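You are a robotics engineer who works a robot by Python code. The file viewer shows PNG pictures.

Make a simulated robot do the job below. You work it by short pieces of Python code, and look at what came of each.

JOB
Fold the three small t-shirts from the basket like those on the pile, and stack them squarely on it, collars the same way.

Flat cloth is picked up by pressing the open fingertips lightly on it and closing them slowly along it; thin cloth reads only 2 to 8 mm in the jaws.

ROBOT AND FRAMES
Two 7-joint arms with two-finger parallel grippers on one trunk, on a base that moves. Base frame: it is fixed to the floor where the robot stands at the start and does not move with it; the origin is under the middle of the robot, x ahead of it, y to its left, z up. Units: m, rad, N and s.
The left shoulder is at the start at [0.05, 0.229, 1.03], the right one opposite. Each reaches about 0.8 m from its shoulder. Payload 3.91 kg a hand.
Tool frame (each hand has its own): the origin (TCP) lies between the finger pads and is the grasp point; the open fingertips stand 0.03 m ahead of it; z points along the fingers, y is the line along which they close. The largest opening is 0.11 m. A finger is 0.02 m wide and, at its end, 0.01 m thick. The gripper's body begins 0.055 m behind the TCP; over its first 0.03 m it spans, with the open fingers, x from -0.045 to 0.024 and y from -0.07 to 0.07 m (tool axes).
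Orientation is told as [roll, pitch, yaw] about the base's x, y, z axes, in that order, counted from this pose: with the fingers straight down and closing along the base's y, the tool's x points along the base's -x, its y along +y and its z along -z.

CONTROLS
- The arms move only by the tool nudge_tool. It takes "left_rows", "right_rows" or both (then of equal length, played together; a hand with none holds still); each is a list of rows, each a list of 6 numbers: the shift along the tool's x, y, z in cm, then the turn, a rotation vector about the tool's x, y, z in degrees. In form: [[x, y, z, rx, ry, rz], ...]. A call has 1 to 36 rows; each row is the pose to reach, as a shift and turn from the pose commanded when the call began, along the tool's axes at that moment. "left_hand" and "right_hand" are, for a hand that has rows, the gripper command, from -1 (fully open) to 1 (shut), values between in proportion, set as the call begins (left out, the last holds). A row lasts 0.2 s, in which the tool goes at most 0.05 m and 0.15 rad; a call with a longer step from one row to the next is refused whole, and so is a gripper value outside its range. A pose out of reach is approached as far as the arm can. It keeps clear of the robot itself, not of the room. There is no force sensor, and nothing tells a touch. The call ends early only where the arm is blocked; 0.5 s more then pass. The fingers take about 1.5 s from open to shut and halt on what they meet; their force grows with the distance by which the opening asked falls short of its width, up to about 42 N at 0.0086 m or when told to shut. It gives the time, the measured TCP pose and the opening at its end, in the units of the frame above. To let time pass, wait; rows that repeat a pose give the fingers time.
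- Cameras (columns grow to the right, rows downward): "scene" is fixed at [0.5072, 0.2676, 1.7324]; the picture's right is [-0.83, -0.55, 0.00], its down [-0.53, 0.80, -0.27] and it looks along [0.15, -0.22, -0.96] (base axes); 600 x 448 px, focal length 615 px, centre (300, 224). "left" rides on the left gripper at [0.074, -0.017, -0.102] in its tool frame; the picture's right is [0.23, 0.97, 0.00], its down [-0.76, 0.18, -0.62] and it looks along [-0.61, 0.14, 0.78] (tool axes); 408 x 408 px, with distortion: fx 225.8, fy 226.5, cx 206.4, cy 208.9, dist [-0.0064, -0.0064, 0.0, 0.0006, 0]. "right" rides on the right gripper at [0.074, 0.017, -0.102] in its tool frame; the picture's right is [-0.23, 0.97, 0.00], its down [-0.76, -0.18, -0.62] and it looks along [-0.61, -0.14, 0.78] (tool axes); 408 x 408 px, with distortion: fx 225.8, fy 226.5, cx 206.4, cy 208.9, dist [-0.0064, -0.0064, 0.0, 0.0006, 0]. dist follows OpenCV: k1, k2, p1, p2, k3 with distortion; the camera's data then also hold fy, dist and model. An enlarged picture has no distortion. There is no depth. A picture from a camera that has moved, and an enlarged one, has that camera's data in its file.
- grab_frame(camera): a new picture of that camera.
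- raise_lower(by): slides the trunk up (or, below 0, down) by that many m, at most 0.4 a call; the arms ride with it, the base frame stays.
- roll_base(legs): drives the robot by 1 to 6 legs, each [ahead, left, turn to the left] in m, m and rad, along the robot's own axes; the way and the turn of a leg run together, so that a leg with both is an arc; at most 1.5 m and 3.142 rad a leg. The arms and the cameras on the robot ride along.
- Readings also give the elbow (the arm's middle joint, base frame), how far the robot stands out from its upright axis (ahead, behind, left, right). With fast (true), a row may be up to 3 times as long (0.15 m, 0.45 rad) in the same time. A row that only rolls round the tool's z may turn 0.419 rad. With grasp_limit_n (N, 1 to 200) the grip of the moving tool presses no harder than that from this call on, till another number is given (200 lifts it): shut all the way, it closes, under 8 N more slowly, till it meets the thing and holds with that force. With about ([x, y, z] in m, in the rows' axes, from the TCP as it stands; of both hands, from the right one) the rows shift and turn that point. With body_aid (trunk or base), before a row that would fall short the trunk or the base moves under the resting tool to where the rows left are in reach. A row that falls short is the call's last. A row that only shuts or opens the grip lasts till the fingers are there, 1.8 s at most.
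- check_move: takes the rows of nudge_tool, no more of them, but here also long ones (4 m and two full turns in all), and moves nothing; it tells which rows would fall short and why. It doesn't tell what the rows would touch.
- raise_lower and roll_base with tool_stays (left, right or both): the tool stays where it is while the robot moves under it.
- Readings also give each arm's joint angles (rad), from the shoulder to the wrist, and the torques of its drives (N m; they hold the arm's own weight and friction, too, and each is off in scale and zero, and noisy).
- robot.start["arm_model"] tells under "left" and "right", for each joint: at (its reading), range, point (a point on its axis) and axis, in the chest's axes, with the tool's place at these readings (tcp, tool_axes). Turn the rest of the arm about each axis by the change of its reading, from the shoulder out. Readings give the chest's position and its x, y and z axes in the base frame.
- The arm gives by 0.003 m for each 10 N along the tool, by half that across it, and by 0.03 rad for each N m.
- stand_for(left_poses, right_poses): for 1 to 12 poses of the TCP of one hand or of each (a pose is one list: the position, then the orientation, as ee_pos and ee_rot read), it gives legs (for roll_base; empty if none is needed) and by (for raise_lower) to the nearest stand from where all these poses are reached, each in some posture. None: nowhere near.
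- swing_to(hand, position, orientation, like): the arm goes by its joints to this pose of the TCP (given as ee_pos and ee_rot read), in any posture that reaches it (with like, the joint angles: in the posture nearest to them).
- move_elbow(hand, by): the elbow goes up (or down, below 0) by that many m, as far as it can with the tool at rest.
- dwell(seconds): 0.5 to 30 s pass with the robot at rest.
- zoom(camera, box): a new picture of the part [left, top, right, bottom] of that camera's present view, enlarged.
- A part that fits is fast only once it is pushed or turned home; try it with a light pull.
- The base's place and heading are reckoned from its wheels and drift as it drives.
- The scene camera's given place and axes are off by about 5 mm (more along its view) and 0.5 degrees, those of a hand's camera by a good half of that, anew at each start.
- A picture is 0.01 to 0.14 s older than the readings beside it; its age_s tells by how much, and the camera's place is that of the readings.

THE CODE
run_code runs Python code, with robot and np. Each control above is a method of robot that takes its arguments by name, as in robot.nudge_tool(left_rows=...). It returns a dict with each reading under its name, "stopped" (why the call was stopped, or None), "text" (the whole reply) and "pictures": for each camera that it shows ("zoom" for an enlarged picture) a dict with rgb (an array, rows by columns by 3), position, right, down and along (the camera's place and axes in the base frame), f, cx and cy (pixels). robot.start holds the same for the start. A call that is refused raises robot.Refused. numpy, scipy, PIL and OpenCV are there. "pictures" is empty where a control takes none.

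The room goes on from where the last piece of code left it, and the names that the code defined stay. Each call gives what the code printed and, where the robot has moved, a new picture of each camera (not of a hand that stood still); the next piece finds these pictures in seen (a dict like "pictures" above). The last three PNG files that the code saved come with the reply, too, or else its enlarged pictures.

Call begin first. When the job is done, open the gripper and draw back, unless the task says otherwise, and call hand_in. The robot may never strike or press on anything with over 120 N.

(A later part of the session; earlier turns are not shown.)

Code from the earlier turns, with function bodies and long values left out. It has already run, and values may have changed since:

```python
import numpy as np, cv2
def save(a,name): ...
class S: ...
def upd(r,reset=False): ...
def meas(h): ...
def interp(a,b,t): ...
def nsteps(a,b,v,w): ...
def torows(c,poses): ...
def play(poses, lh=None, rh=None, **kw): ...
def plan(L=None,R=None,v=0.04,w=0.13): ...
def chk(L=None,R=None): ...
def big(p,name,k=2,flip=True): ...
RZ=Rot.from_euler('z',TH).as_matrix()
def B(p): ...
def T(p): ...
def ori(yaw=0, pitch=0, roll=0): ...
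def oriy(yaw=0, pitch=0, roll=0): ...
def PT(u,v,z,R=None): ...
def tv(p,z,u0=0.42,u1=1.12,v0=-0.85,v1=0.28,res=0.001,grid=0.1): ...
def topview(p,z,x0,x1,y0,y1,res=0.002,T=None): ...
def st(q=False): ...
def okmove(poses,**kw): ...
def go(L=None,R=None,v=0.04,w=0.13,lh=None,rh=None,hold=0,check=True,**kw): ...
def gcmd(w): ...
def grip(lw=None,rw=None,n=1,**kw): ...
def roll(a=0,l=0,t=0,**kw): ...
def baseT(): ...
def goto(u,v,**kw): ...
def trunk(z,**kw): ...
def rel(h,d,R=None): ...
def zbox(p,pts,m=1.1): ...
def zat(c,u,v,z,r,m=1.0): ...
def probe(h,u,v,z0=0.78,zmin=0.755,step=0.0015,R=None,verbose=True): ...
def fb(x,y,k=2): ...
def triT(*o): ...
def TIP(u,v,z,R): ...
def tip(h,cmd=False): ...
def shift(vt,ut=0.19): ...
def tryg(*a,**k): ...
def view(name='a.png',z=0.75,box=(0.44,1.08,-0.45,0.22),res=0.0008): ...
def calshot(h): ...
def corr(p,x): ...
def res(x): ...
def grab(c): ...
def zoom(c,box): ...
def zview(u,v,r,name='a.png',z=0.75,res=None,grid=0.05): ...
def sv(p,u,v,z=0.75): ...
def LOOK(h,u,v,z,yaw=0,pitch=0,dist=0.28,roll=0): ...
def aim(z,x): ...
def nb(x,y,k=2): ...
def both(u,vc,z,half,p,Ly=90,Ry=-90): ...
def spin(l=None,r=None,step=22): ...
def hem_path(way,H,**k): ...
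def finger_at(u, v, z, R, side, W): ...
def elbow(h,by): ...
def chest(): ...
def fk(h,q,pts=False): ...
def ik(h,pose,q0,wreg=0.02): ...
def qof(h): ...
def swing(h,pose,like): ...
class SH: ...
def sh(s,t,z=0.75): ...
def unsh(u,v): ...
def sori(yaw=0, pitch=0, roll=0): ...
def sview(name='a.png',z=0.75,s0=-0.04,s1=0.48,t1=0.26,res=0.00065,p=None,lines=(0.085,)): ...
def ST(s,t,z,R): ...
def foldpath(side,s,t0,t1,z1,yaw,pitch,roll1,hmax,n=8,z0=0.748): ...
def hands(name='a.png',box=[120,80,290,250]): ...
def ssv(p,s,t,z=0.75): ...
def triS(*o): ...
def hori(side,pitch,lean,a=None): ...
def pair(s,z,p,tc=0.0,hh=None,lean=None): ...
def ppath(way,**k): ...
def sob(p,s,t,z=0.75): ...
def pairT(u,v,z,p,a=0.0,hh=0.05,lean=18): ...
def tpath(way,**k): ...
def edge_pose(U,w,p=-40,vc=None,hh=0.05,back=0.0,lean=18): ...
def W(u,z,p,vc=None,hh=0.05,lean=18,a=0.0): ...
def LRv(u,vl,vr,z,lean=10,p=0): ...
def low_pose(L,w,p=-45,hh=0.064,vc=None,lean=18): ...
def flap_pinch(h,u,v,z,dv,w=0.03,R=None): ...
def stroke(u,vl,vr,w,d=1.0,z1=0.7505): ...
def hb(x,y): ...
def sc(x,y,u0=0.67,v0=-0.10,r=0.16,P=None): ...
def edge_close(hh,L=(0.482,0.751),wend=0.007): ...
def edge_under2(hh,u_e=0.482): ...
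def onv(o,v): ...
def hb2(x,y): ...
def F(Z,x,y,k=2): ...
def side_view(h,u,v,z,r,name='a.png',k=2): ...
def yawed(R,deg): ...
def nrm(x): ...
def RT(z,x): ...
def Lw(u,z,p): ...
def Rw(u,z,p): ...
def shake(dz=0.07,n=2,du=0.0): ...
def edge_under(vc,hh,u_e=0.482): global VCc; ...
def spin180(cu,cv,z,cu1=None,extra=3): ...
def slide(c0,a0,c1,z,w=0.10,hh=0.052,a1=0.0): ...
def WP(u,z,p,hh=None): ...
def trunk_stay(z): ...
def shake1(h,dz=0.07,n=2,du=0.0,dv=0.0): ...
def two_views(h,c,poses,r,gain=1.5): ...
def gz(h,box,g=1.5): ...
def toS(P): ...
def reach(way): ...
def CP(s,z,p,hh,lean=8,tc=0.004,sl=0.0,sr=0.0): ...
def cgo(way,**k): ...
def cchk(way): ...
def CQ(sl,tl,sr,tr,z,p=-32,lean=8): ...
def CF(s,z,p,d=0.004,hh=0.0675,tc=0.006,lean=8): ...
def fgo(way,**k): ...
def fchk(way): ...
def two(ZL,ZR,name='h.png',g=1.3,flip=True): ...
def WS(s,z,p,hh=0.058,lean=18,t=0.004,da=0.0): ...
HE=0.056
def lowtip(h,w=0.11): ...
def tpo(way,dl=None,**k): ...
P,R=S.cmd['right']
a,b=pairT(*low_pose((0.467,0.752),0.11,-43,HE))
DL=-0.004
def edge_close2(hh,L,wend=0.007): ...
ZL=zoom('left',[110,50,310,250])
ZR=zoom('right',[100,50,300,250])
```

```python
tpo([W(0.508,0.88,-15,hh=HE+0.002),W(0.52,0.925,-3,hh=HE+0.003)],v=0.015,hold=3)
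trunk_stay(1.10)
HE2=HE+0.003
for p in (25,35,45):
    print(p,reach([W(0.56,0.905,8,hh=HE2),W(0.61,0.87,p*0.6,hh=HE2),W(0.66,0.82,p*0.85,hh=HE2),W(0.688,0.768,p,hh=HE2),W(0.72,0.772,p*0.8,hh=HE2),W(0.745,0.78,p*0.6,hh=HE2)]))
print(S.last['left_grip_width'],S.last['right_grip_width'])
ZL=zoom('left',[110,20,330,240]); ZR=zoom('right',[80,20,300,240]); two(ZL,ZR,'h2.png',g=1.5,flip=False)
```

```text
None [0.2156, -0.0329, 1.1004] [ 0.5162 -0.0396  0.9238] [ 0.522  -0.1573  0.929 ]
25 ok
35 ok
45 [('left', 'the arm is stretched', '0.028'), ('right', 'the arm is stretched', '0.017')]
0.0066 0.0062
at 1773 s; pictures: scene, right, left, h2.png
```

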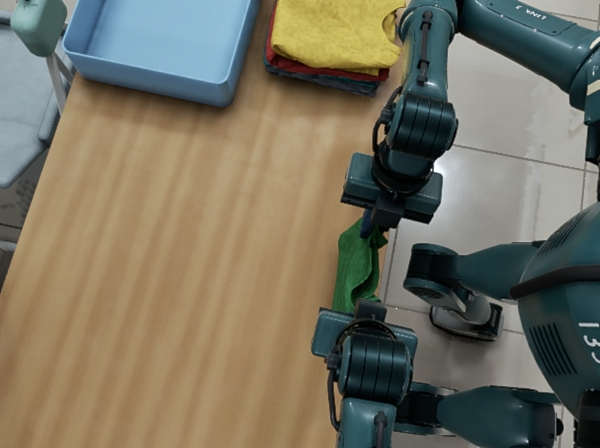

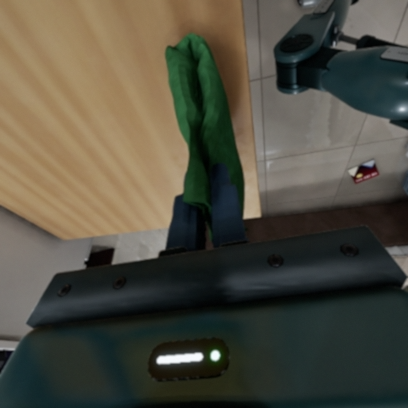

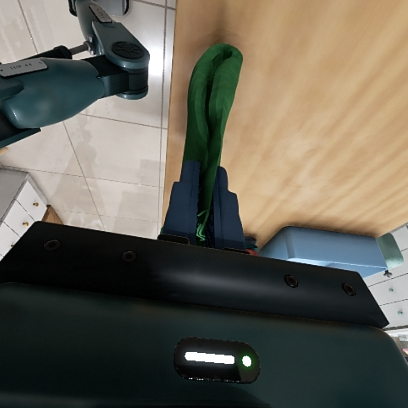

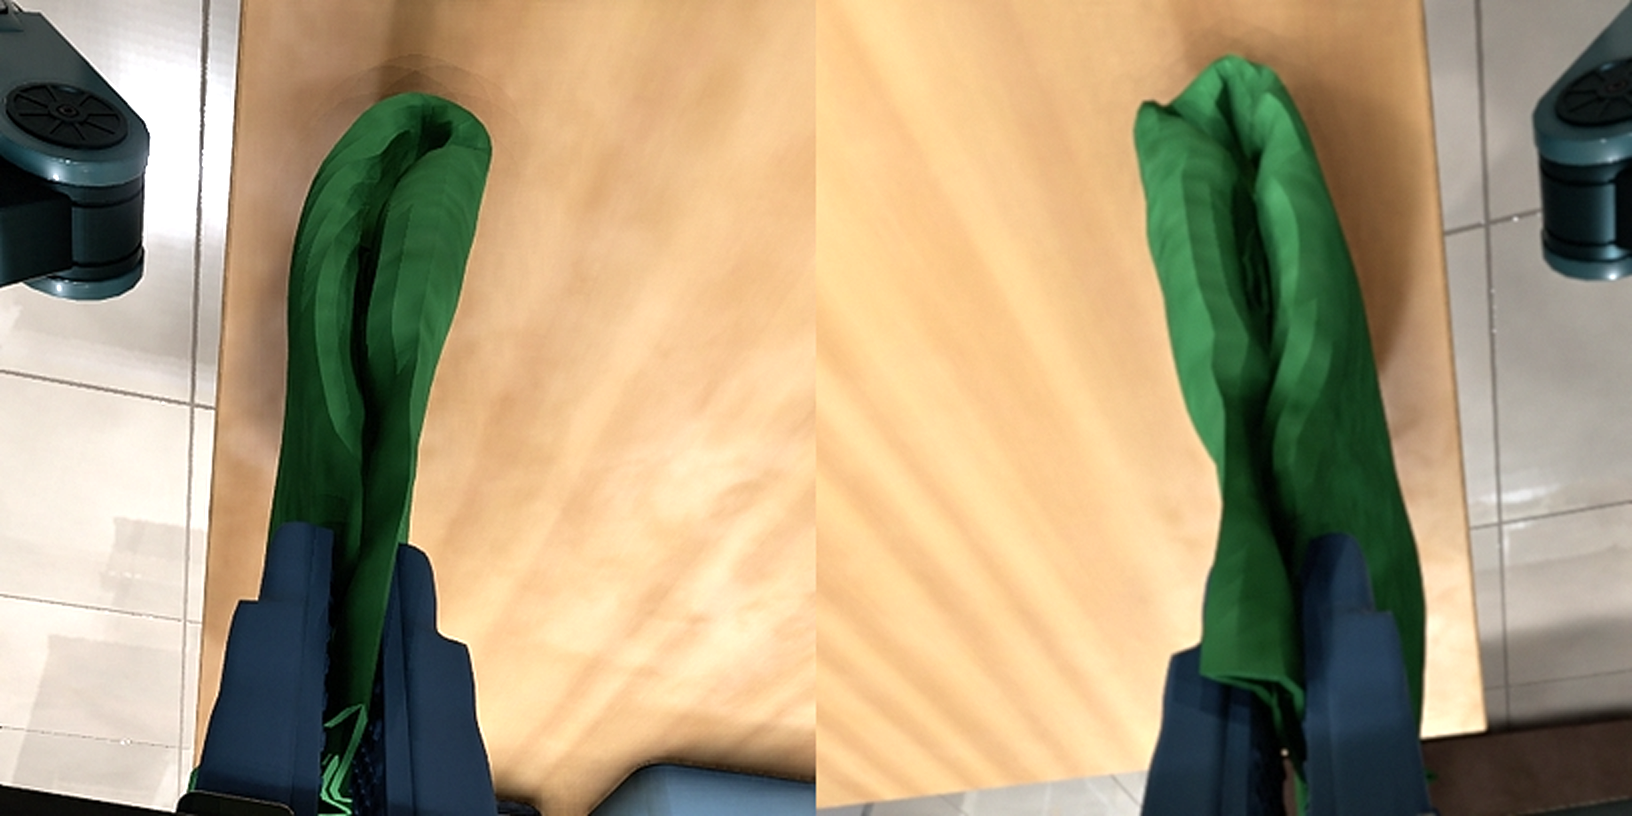

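```python
tpo([W(0.527,0.905,3,hh=HE2),W(0.565,0.893,10,hh=HE2),W(0.615,0.862,21,hh=HE2),W(0.662,0.815,30,hh=HE2),W(0.688,0.766,35,hh=HE2)],v=0.014,hold=2)
ZL,ZR=hands('h1.png',[50,30,350,330])
tpo([W(0.688,0.768,35,hh=HE2)],v=0.004,lh=gcmd(0.024),rh=gcmd(0.024),hold=4)
tpo([W(0.715,0.771,30,hh=HE2),W(0.745,0.774,22,hh=HE2),W(0.765,0.778,15,hh=HE2),W(0.765,0.83,10,hh=HE2+0.01)],v=0.01,hold=1)
tpath([W(0.64,0.87,0,hh=0.19)],v=0.04,hold=2,lh=gcmd(0.09),rh=gcmd(0.09),grasp_limit_n=200)
Z=zview(0.62,-0.10,0.15,'z1.png',0.76)
```

```text
at 1785 s; pictures: scene, right, left, h1.png, z1.png
```

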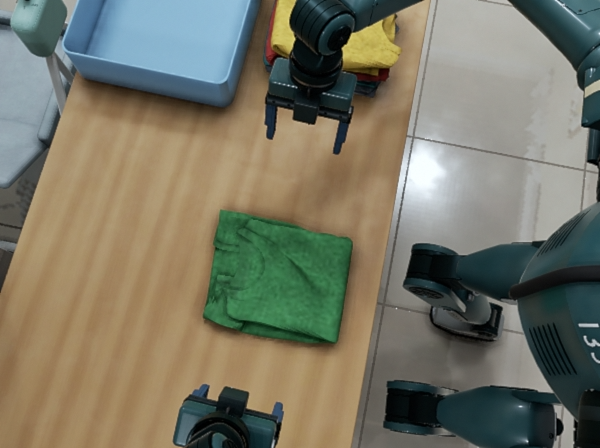

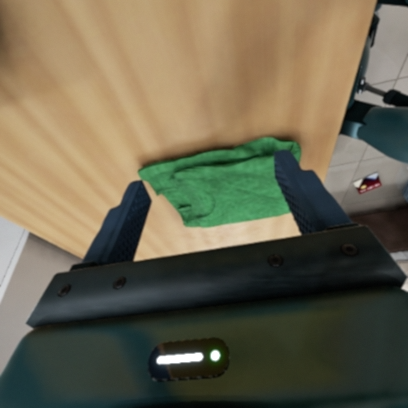

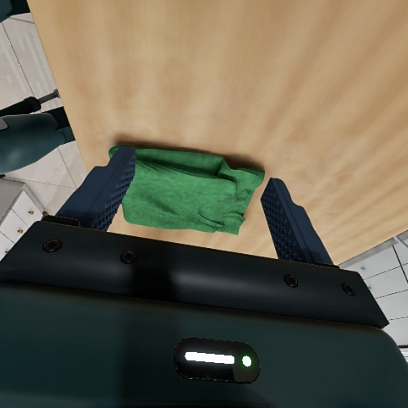

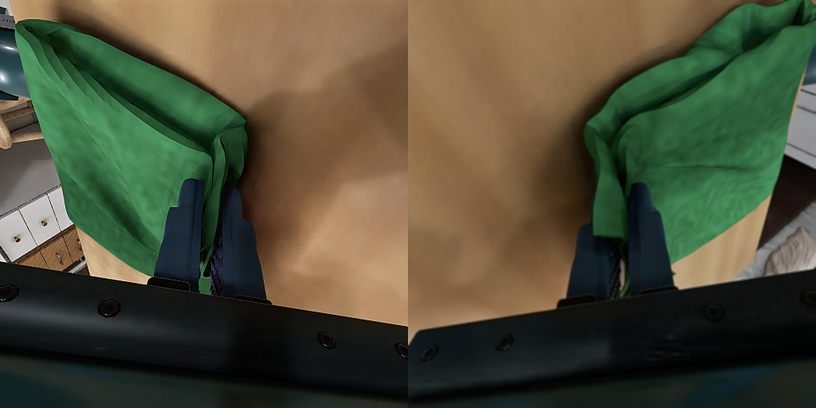

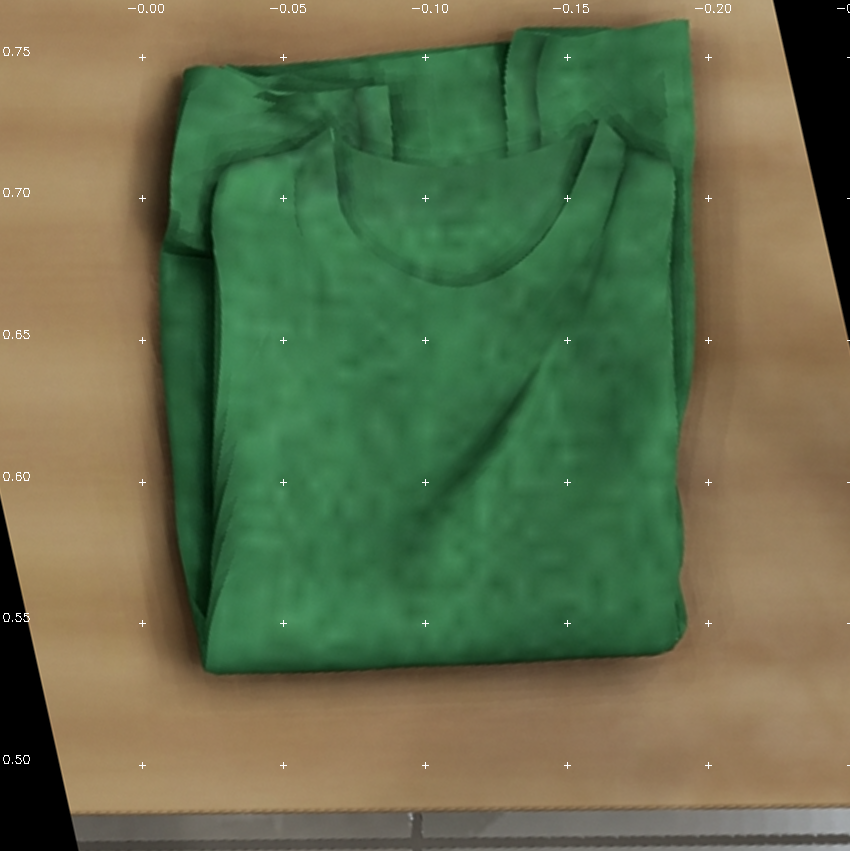

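```python
tpath([W(0.70,0.81,0,hh=0.135,lean=35)],v=0.03,hold=2)
ZL=zat('left',0.69,-0.06,0.76,0.075); ZR=zat('right',0.69,-0.14,0.76,0.075); two(ZL,ZR,g=1.4)
Zs=zat('scene',0.69,-0.10,0.76,0.085); save(np.clip(Zs['rgb']*1.3,0,255).astype(np.uint8),'s.png')
```

```text
at 1787 s; pictures: scene, right, left, h.png, s.png
```

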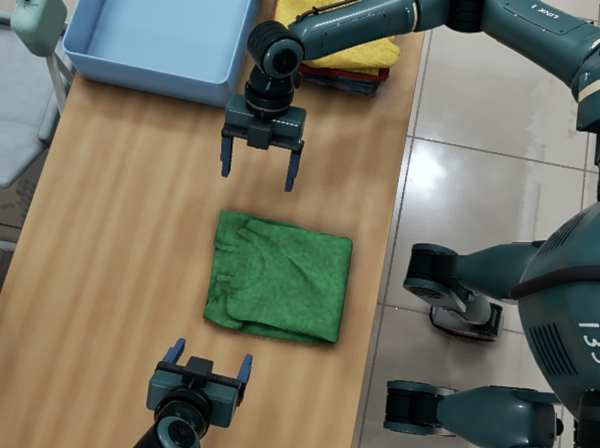

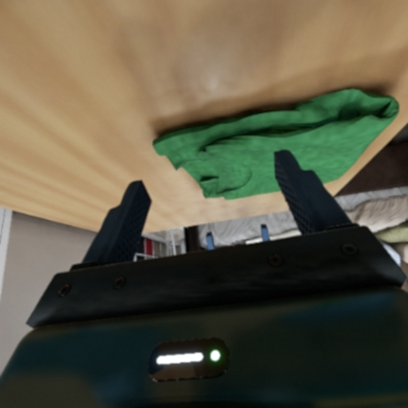

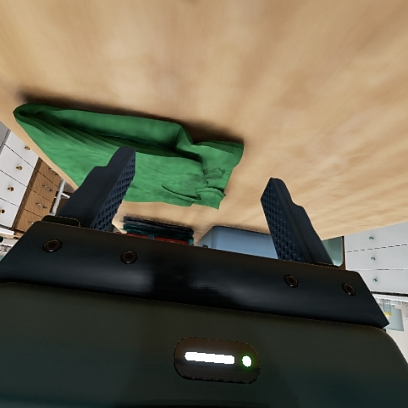

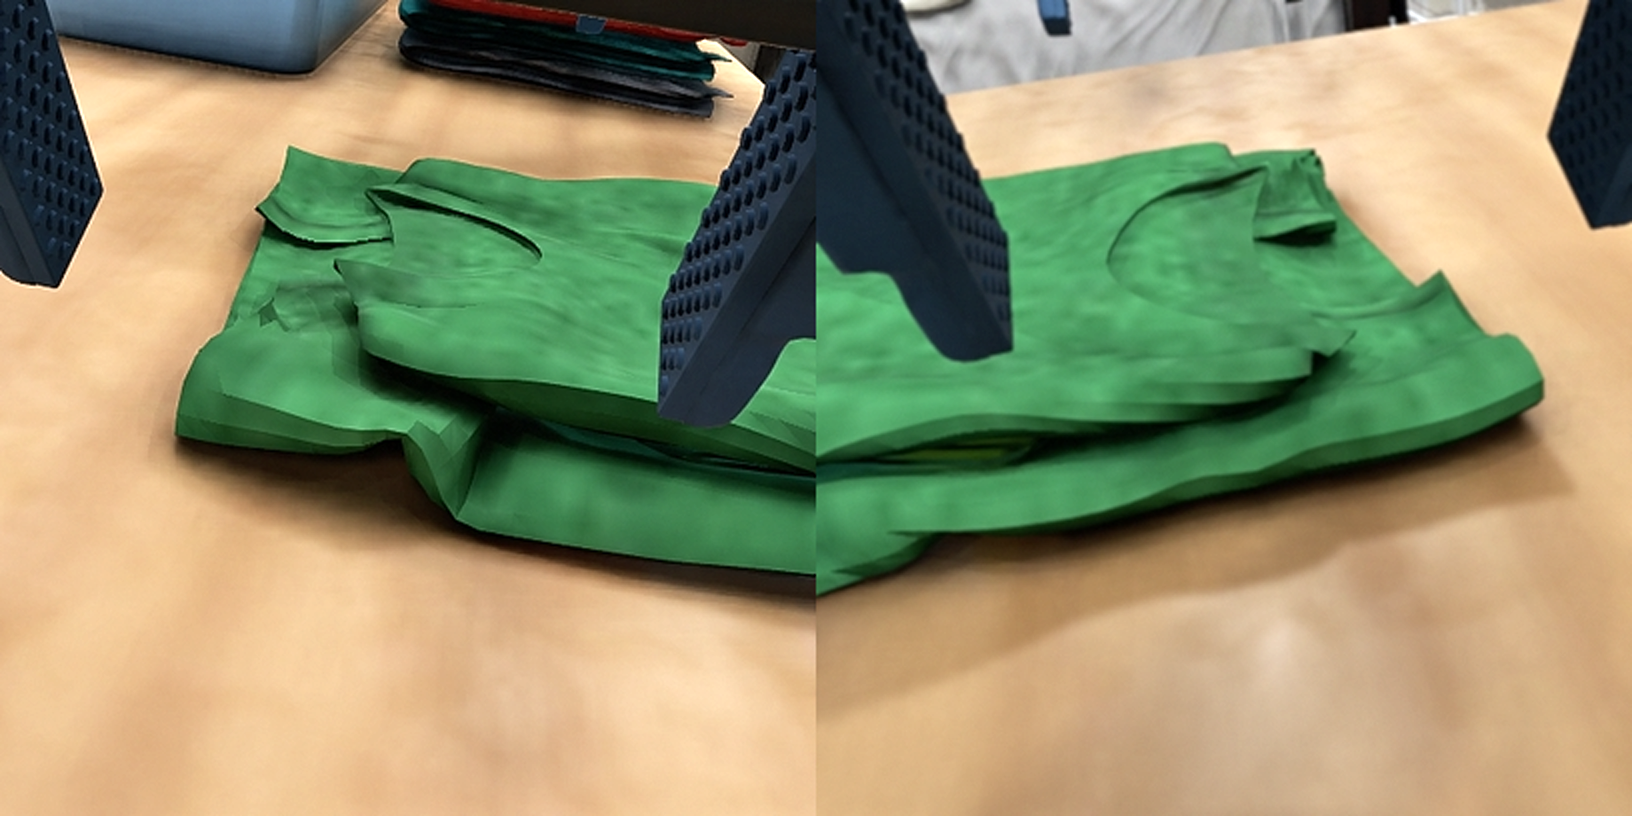

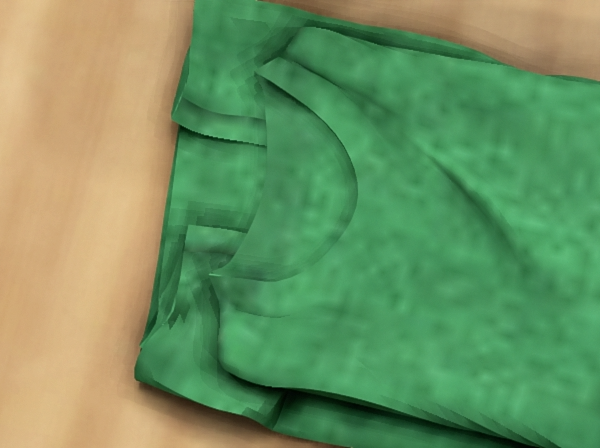

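```python
for a,b in [((368,188),(539,331)),((335,261),(449,168)),((289,147),(727,378)),((255,208),(624,270)),((540,258),(300,262))]:
    print(triT(F(ZL,*a),F(ZR,*b)))
print(triT(F(ZL,178,415),(Zs,(136,378))),triT(F(ZL,360,340),(Zs,(222,362))),triT(F(ZR,492,365),(Zs,(298,29))))
HL=hori(1,0,18,0); HR=hori(-1,0,25,0)
go(L=TIP(0.728,-0.034,0.79,HL),R=TIP(0.575,-0.10,0.81,ori(20,0)),v=0.035,w=0.13,lh=gcmd(0.002),rh=gcmd(0.10),hold=4)
go(L=TIP(0.728,-0.034,0.7465,HL),R=TIP(0.575,-0.10,0.7505,ori(5,0)),v=0.009,hold=1)
print(tip('left'),tip('right'))
go(L=TIP(0.745,-0.031,0.7465,HL),v=0.004,hold=2)
Z=zoom('left',[60,60,340,340]); a=Z['rgb'][::-1,::-1].copy()
go(L=[TIP(0.747,-0.03,0.78,HL),TIP(0.70,0.04,0.81,hori(1,0,35,0))],v=0.025,hold=2)
Z=zat('left',0.69,-0.06,0.76,0.075); save(np.clip(cv2.resize(np.hstack([a,Z['rgb'][::-1,::-1]]),None,fx=2,fy=2)*1.4,0,255).astype(np.uint8),'h.png')
```

```text
(array([ 0.7231, -0.1572,  0.762 ]), [0.0017, 0.0017])
(array([ 0.7168, -0.0648,  0.773 ]), [0.0007, 0.0007])
(array([ 0.7584, -0.1894,  0.7611]), [0.0008, 0.0008])
(array([ 0.7546, -0.1281,  0.7583]), [0.0011, 0.0011])
(array([ 0.6656, -0.1047,  0.7681]), [0.0025, 0.0025])
(array([ 0.743 , -0.0167,  0.7506]), [0.0036, 0.0036]) (array([ 0.7056, -0.0292,  0.7714]), [0.0026, 0.0026]) (array([ 0.7105, -0.1821,  0.7716]), [0.0012, 0.0012])
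[ 0.7282 -0.0346  0.7482] [ 0.5809 -0.1011  0.7546]
at 1795 s; pictures: scene, right, left, h.png
```

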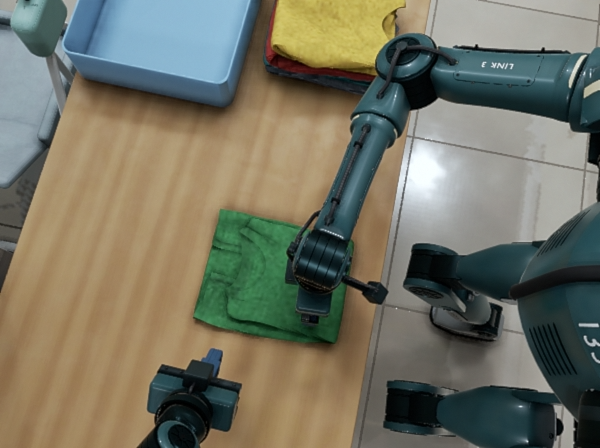

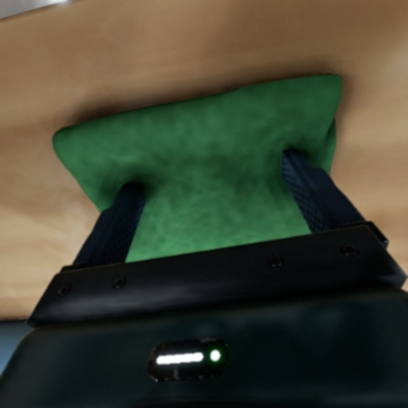

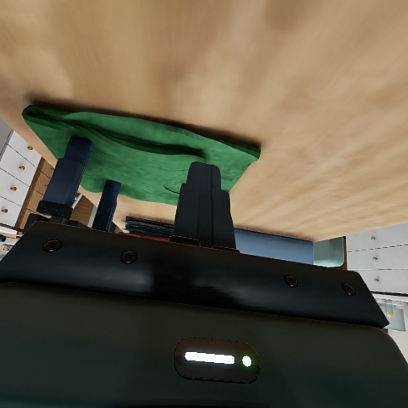

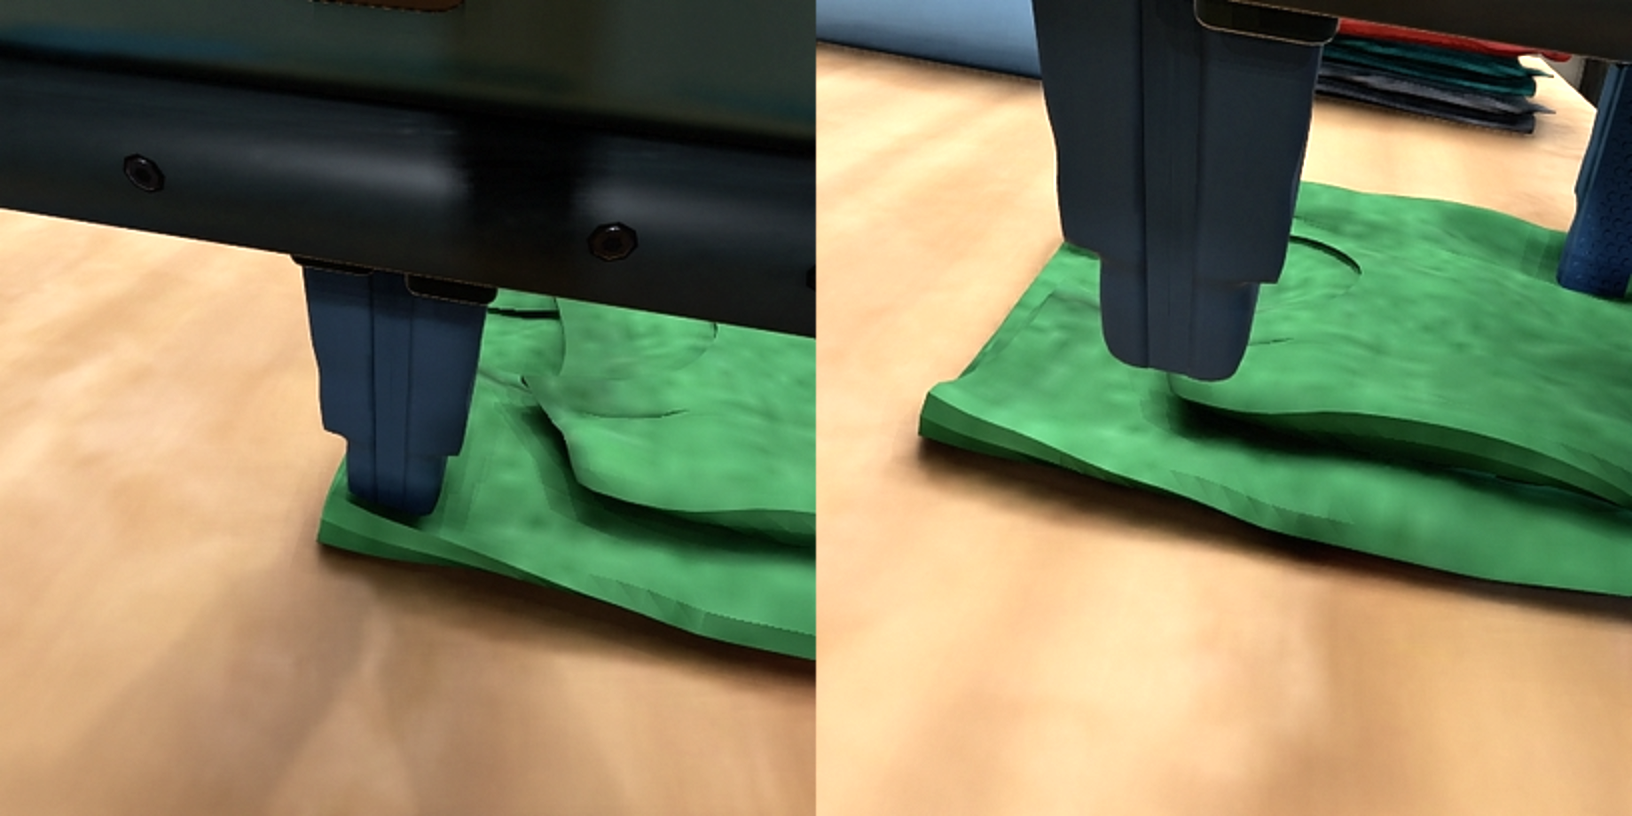

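```python
go(R=[TIP(0.58,-0.10,0.81,ori(5,0)),TIP(0.64,-0.22,0.85,ori(60,0)),TIP(0.70,-0.25,0.83,hori(-1,0,30,0))],L=TIP(0.70,0.05,0.83,hori(1,0,30,0)),v=0.035,w=0.14,hold=2,lh=gcmd(0.1),rh=gcmd(0.1),grasp_limit_n=200)
Z=zview(0.65,-0.10,0.14,'z1.png',0.765)
ZL=zat('left',0.71,-0.09,0.76,0.06); ZR=zat('right',0.71,-0.12,0.76,0.06); two(ZL,ZR,g=1.4)
```

```text
at 1799 s; pictures: scene, right, left, z1.png, h.png
```

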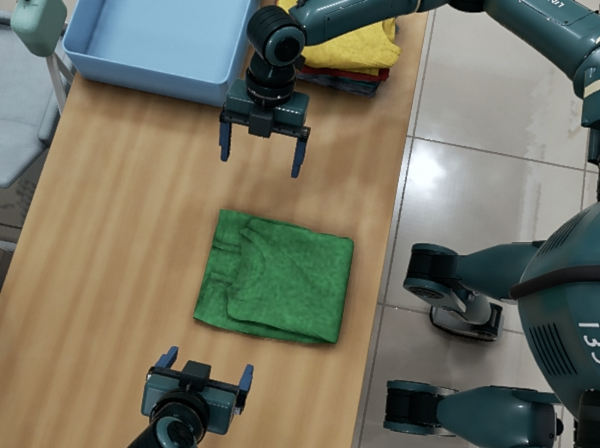

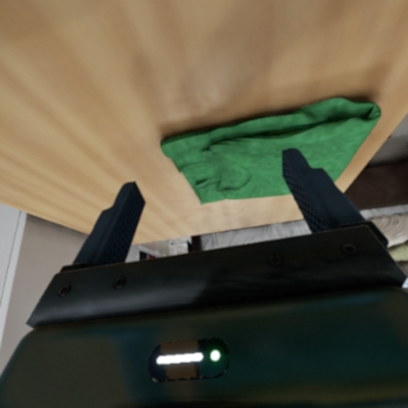

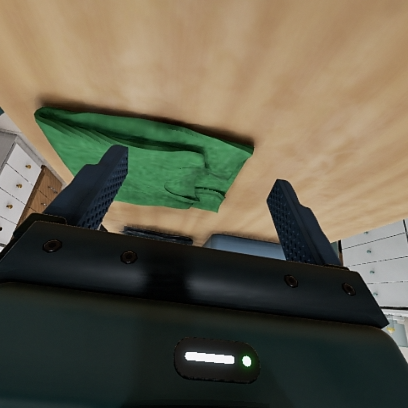

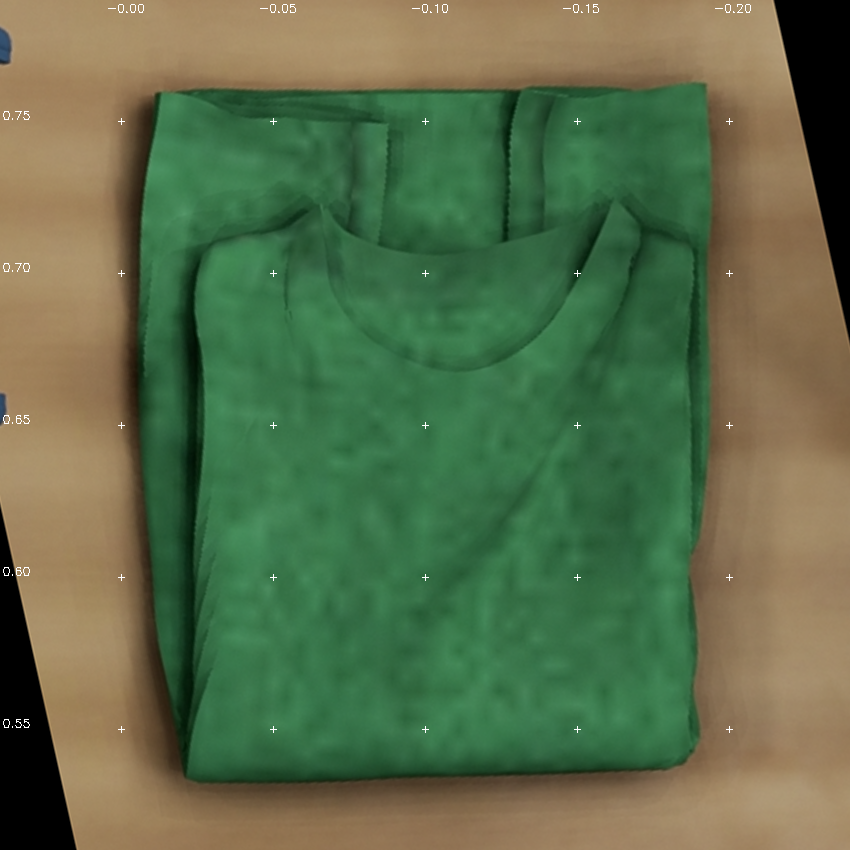

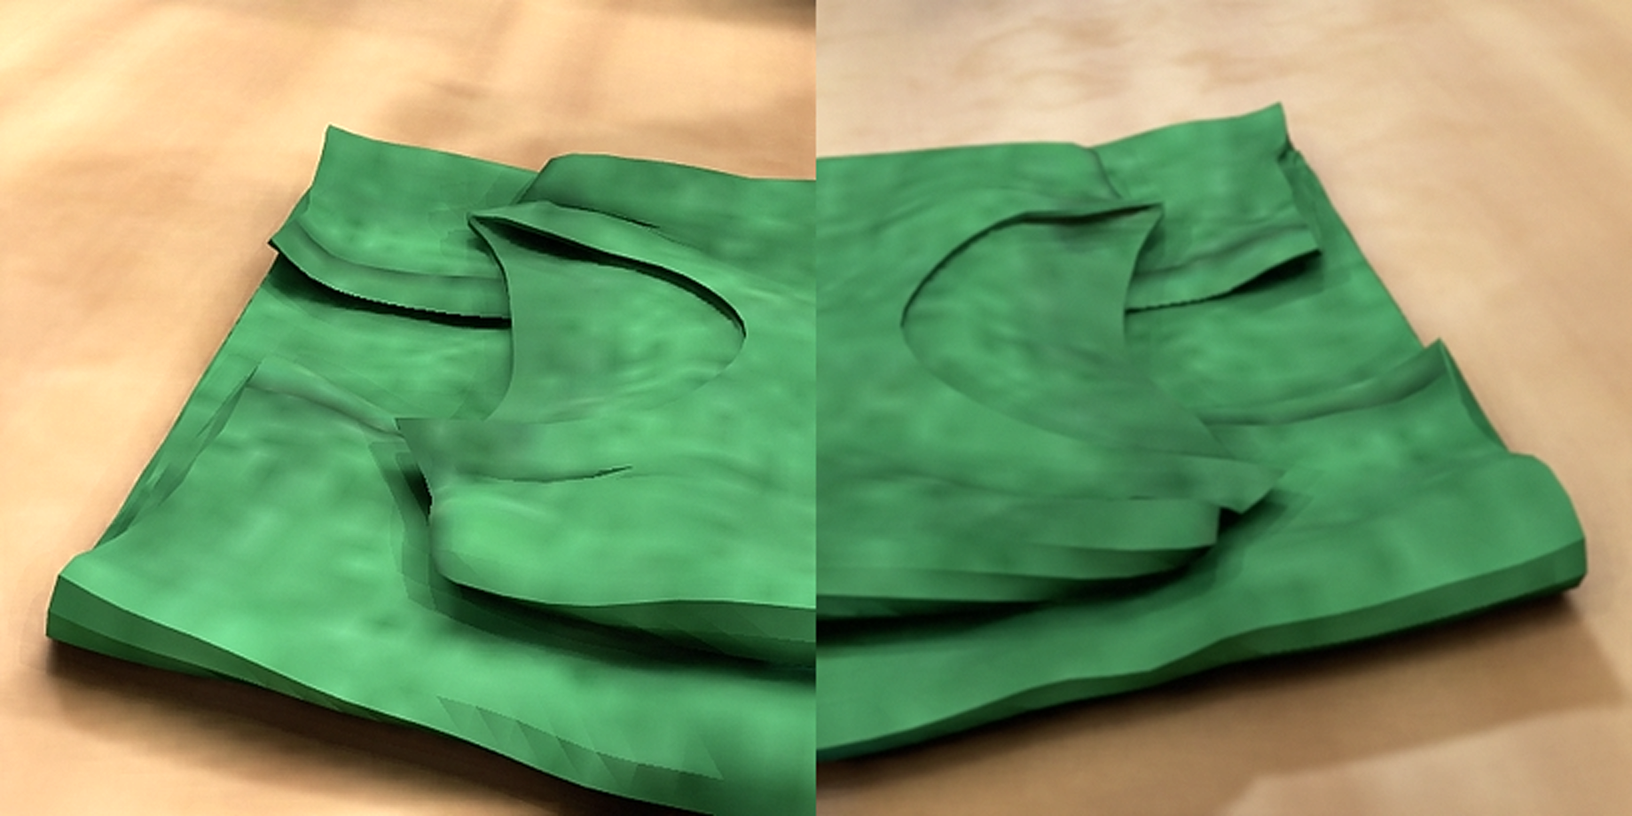

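```python
def hi_pose(L,w,p=35,hh=0.061,vc=-0.106,lean=18):
    a=np.radians(p); c=np.array(L)+w/2*np.array([-np.cos(a),np.sin(a)])
    return W(c[0],c[1],p,vc=vc,hh=hh,lean=lean)
trunk_stay(1.06)
tpo([hi_pose((0.735,0.80),0.045,30)],v=0.035,w=0.13,lh=gcmd(0.045),rh=gcmd(0.045),hold=3)
tpo([hi_pose((0.728,0.763),0.045,30)],v=0.01,hold=2)
print(lowtip('left',0.045),lowtip('right',0.045))
ZL=zoom('left',[130,90,290,250]); ZR=zoom('right',[120,90,280,250]); two(ZL,ZR,g=1.5)
```

```text
None [0.2148, -0.0319, 1.062] [0.6994 0.0492 0.8289] [ 0.7029 -0.2511  0.8371]
[[ 0.7225 -0.0355  0.7603]
 [ 0.7255 -0.0545  0.7657]] [[ 0.7265 -0.1765  0.7603]
 [ 0.7295 -0.1575  0.7657]]
at 1803 s; pictures: scene, right, left, h.png
```

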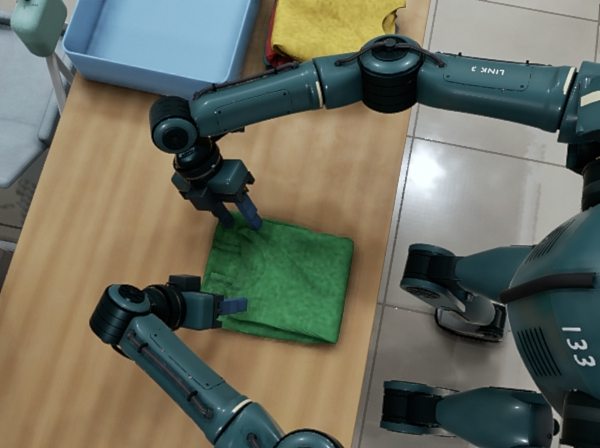

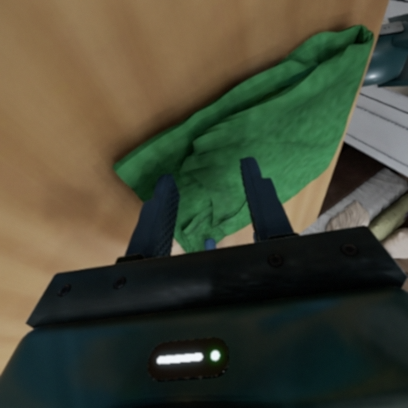

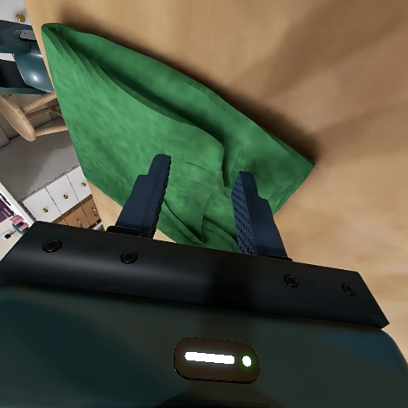

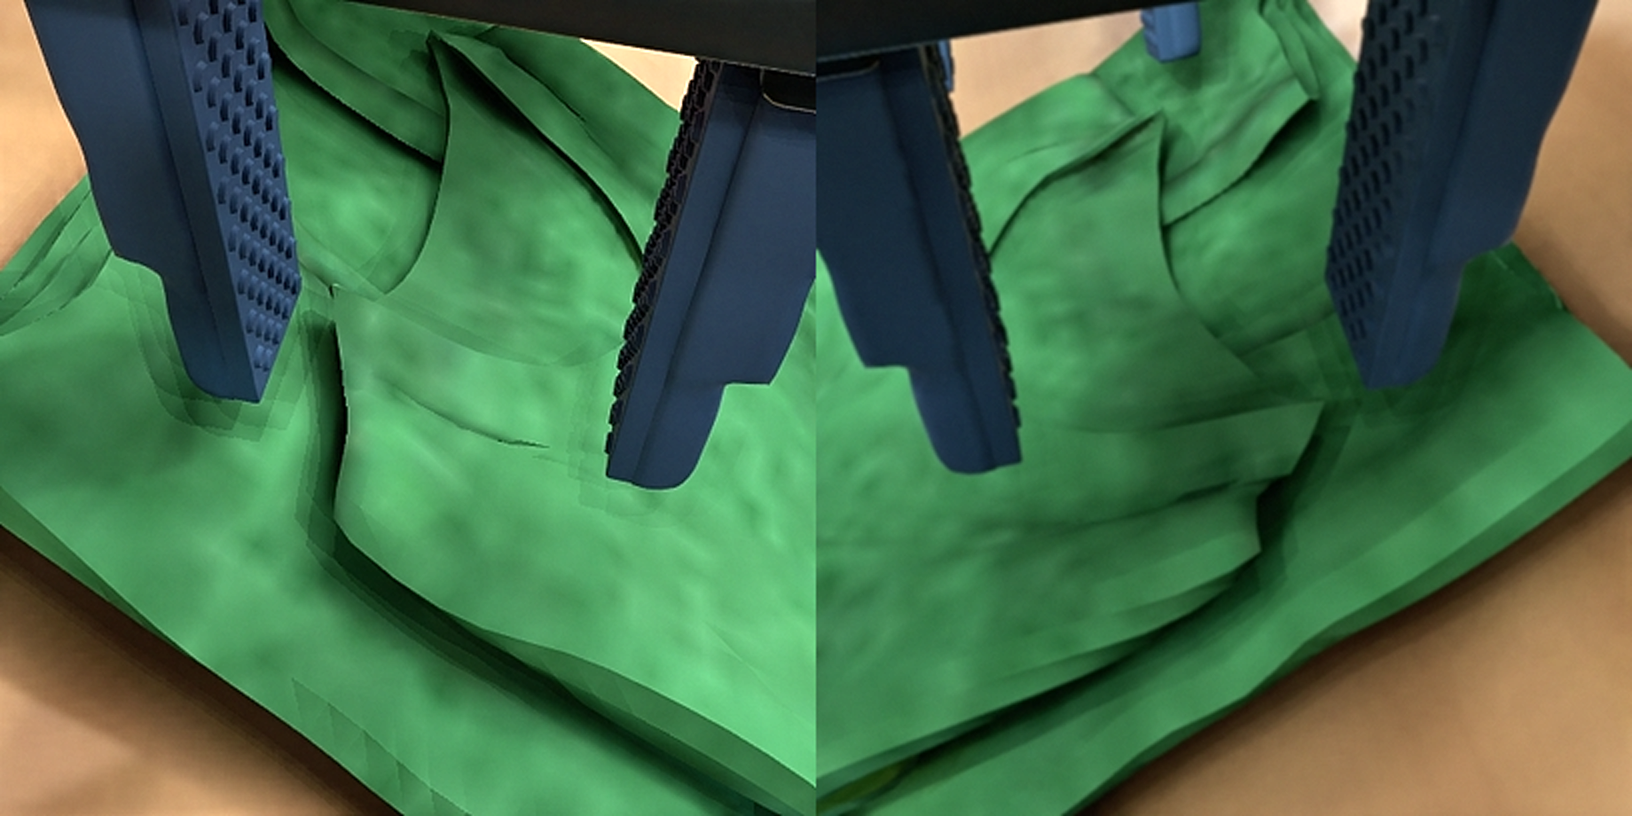

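```python
print(tip('left'),tip('right'),T(S.cmd['left'][0]+0.03*S.cmd['left'][1][:,2]))
tpo([hi_pose((0.726,0.7595),0.045,34),hi_pose((0.704,0.7595),0.045,36)],v=0.004,hold=2)
print(tip('left'),tip('right'),T(S.cmd['left'][0]+0.03*S.cmd['left'][1][:,2]))
ZL=zoom('left',[130,90,290,250]); ZR=zoom('right',[120,90,280,250]); two(ZL,ZR,g=1.5)
```

```text
[ 0.703  -0.0461  0.7726] [ 0.7111 -0.169   0.7821] [ 0.7045 -0.045   0.7742]
[ 0.6796 -0.0454  0.7728] [ 0.6892 -0.1667  0.7795] [ 0.6818 -0.045   0.7727]
at 1805 s; pictures: scene, right, left, h.png
```

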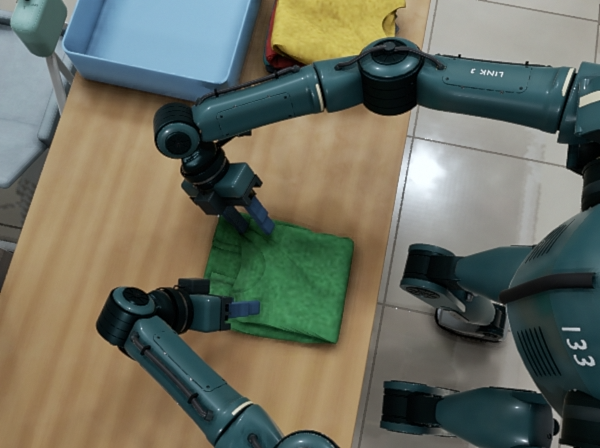

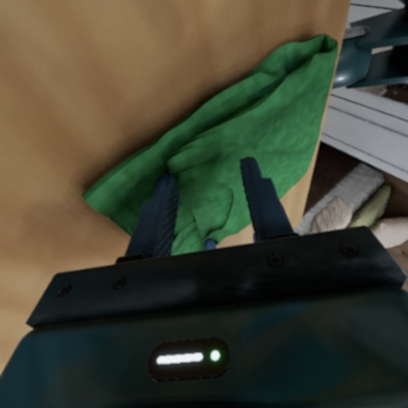

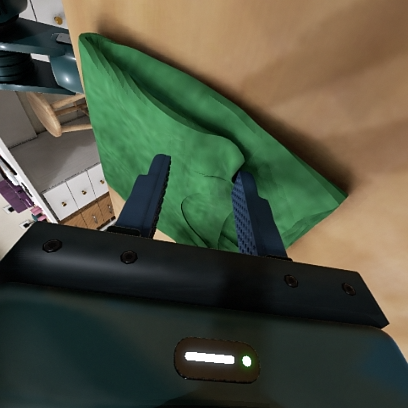

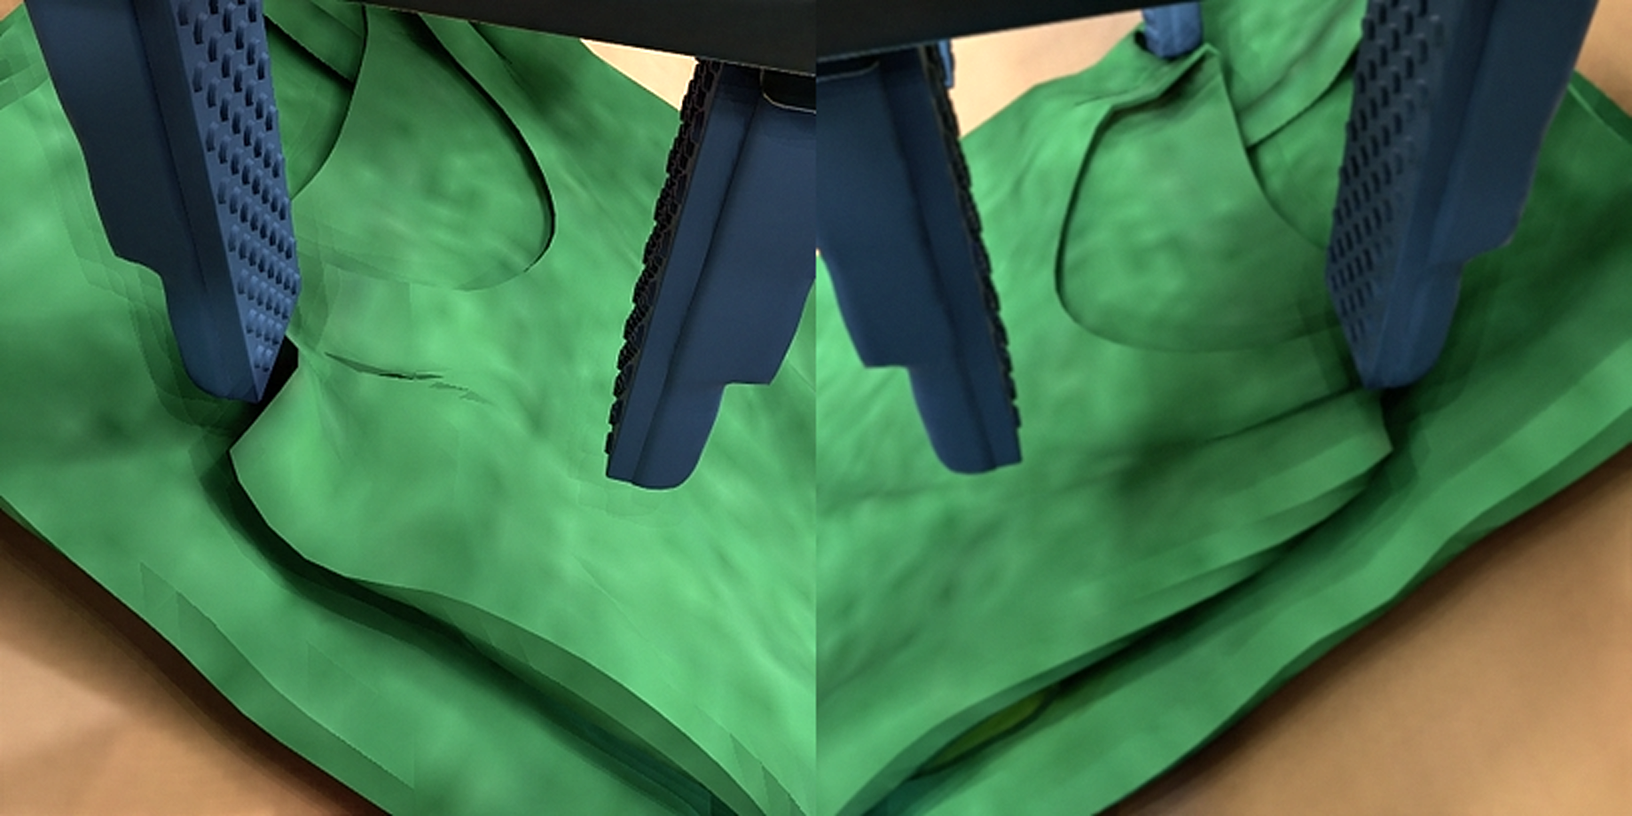

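```python
tpo([hi_pose((0.732,0.763),0.045,30),hi_pose((0.735,0.79),0.045,15)],v=0.01,hold=3)
def resync():
    r=robot.dwell(seconds=0.5); upd(r,True); print(tip('left'),tip('right'))
resync()
_ts=trunk_stay
def trunk_stay(z):
    _ts(z); resync()
tpo([hi_pose((0.728,0.785),0.038,12)],v=0.01,lh=gcmd(0.038),rh=gcmd(0.038),hold=3)
tpo([hi_pose((0.724,0.7605),0.038,12)],v=0.006,hold=2)
print(tip('left'),tip('right'),lowtip('left',0.038),lowtip('right',0.038))
ZL=zoom('left',[130,90,290,250]); ZR=zoom('right',[120,90,280,250]); two(ZL,ZR,g=1.5)
```

```text
[ 0.7075 -0.0464  0.7948] [ 0.7175 -0.1675  0.8039]
[ 0.7001 -0.0446  0.7649] [ 0.7074 -0.1681  0.7649] [[ 0.7194 -0.0355  0.7575]
 [ 0.7206 -0.0545  0.7635]] [[ 0.7234 -0.1765  0.7575]
 [ 0.7246 -0.1575  0.7635]]
at 1810 s; pictures: scene, right, left, h.png
```

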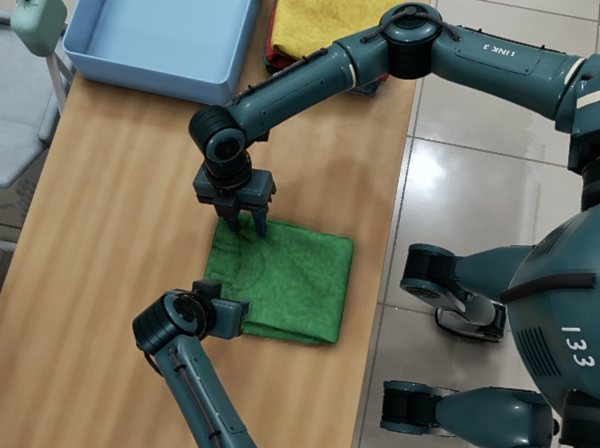

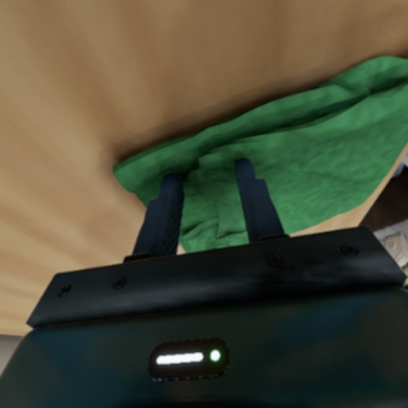

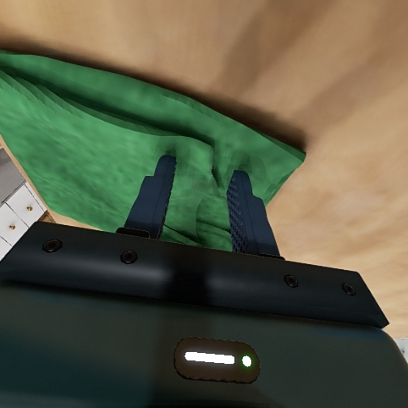

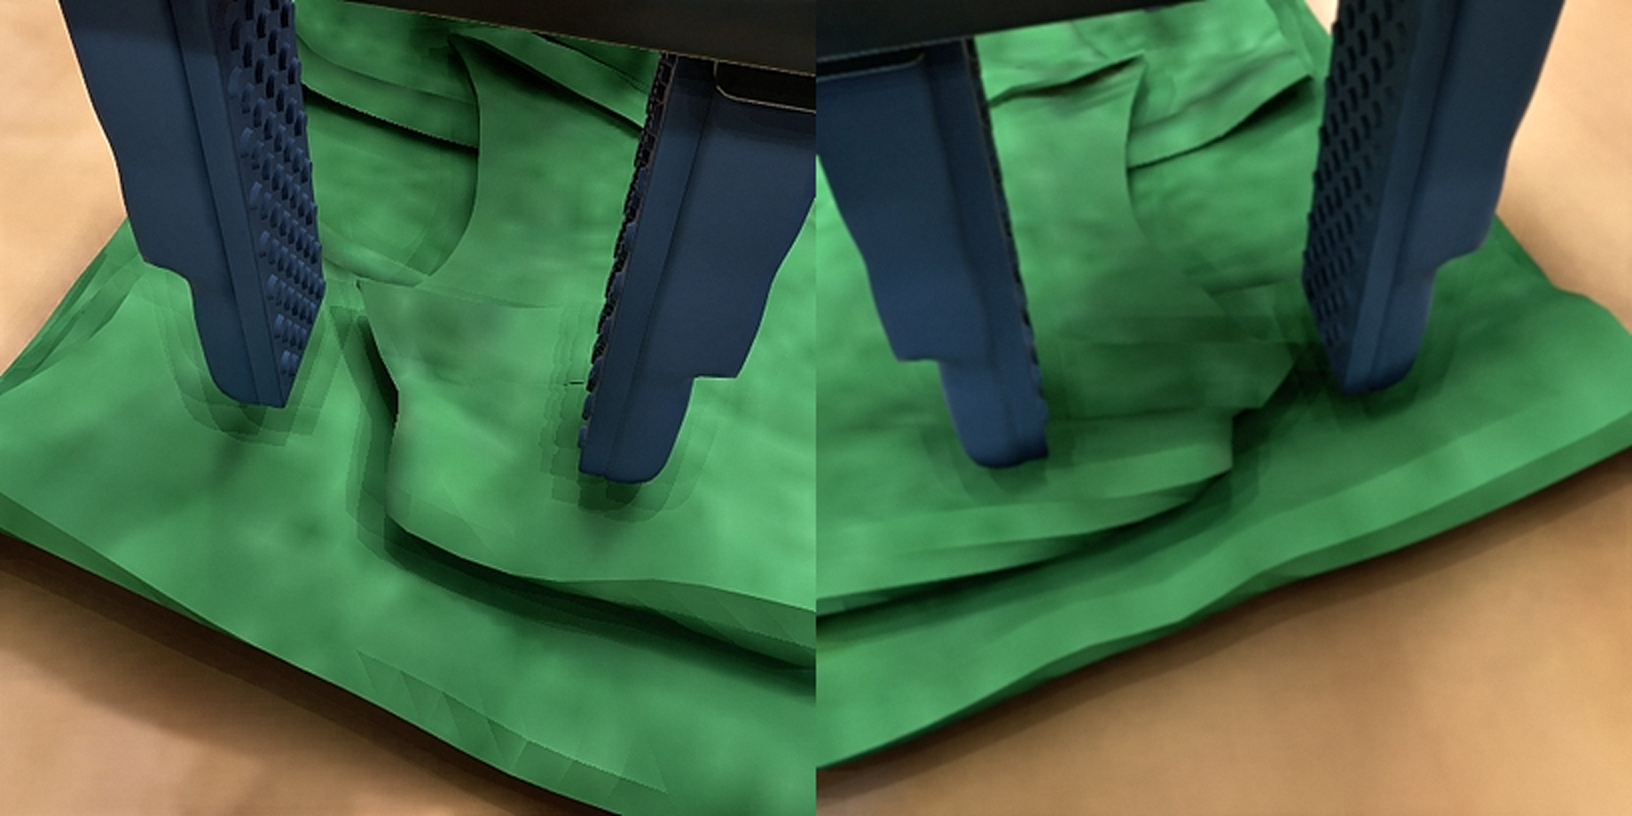

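```python
tpo([hi_pose((0.722,0.7578),0.038,5)],v=0.003,hold=2)
tpo([W(0.703,0.7585,5,vc=-0.106,hh=0.061)],v=0.003,lh=1,rh=1,hold=7,grasp_limit_n=18)
print(S.last['left_grip_width'],S.last['right_grip_width'])
ZL=zoom('left',[130,90,290,250]); ZR=zoom('right',[120,90,280,250]); two(ZL,ZR,'h1.png',g=1.5)
tpo([W(0.700,0.785,12,vc=-0.106,hh=0.061)],v=0.006,hold=2)
print(S.last['left_grip_width'],S.last['right_grip_width'])
ZL=zoom('left',[100,50,320,270]); ZR=zoom('right',[90,50,310,270]); two(ZL,ZR,'h2.png',g=1.5)
```

```text
0.0 0.0
0.0 0.0
at 1819 s; pictures: scene, right, left, h1.png, h2.png
```

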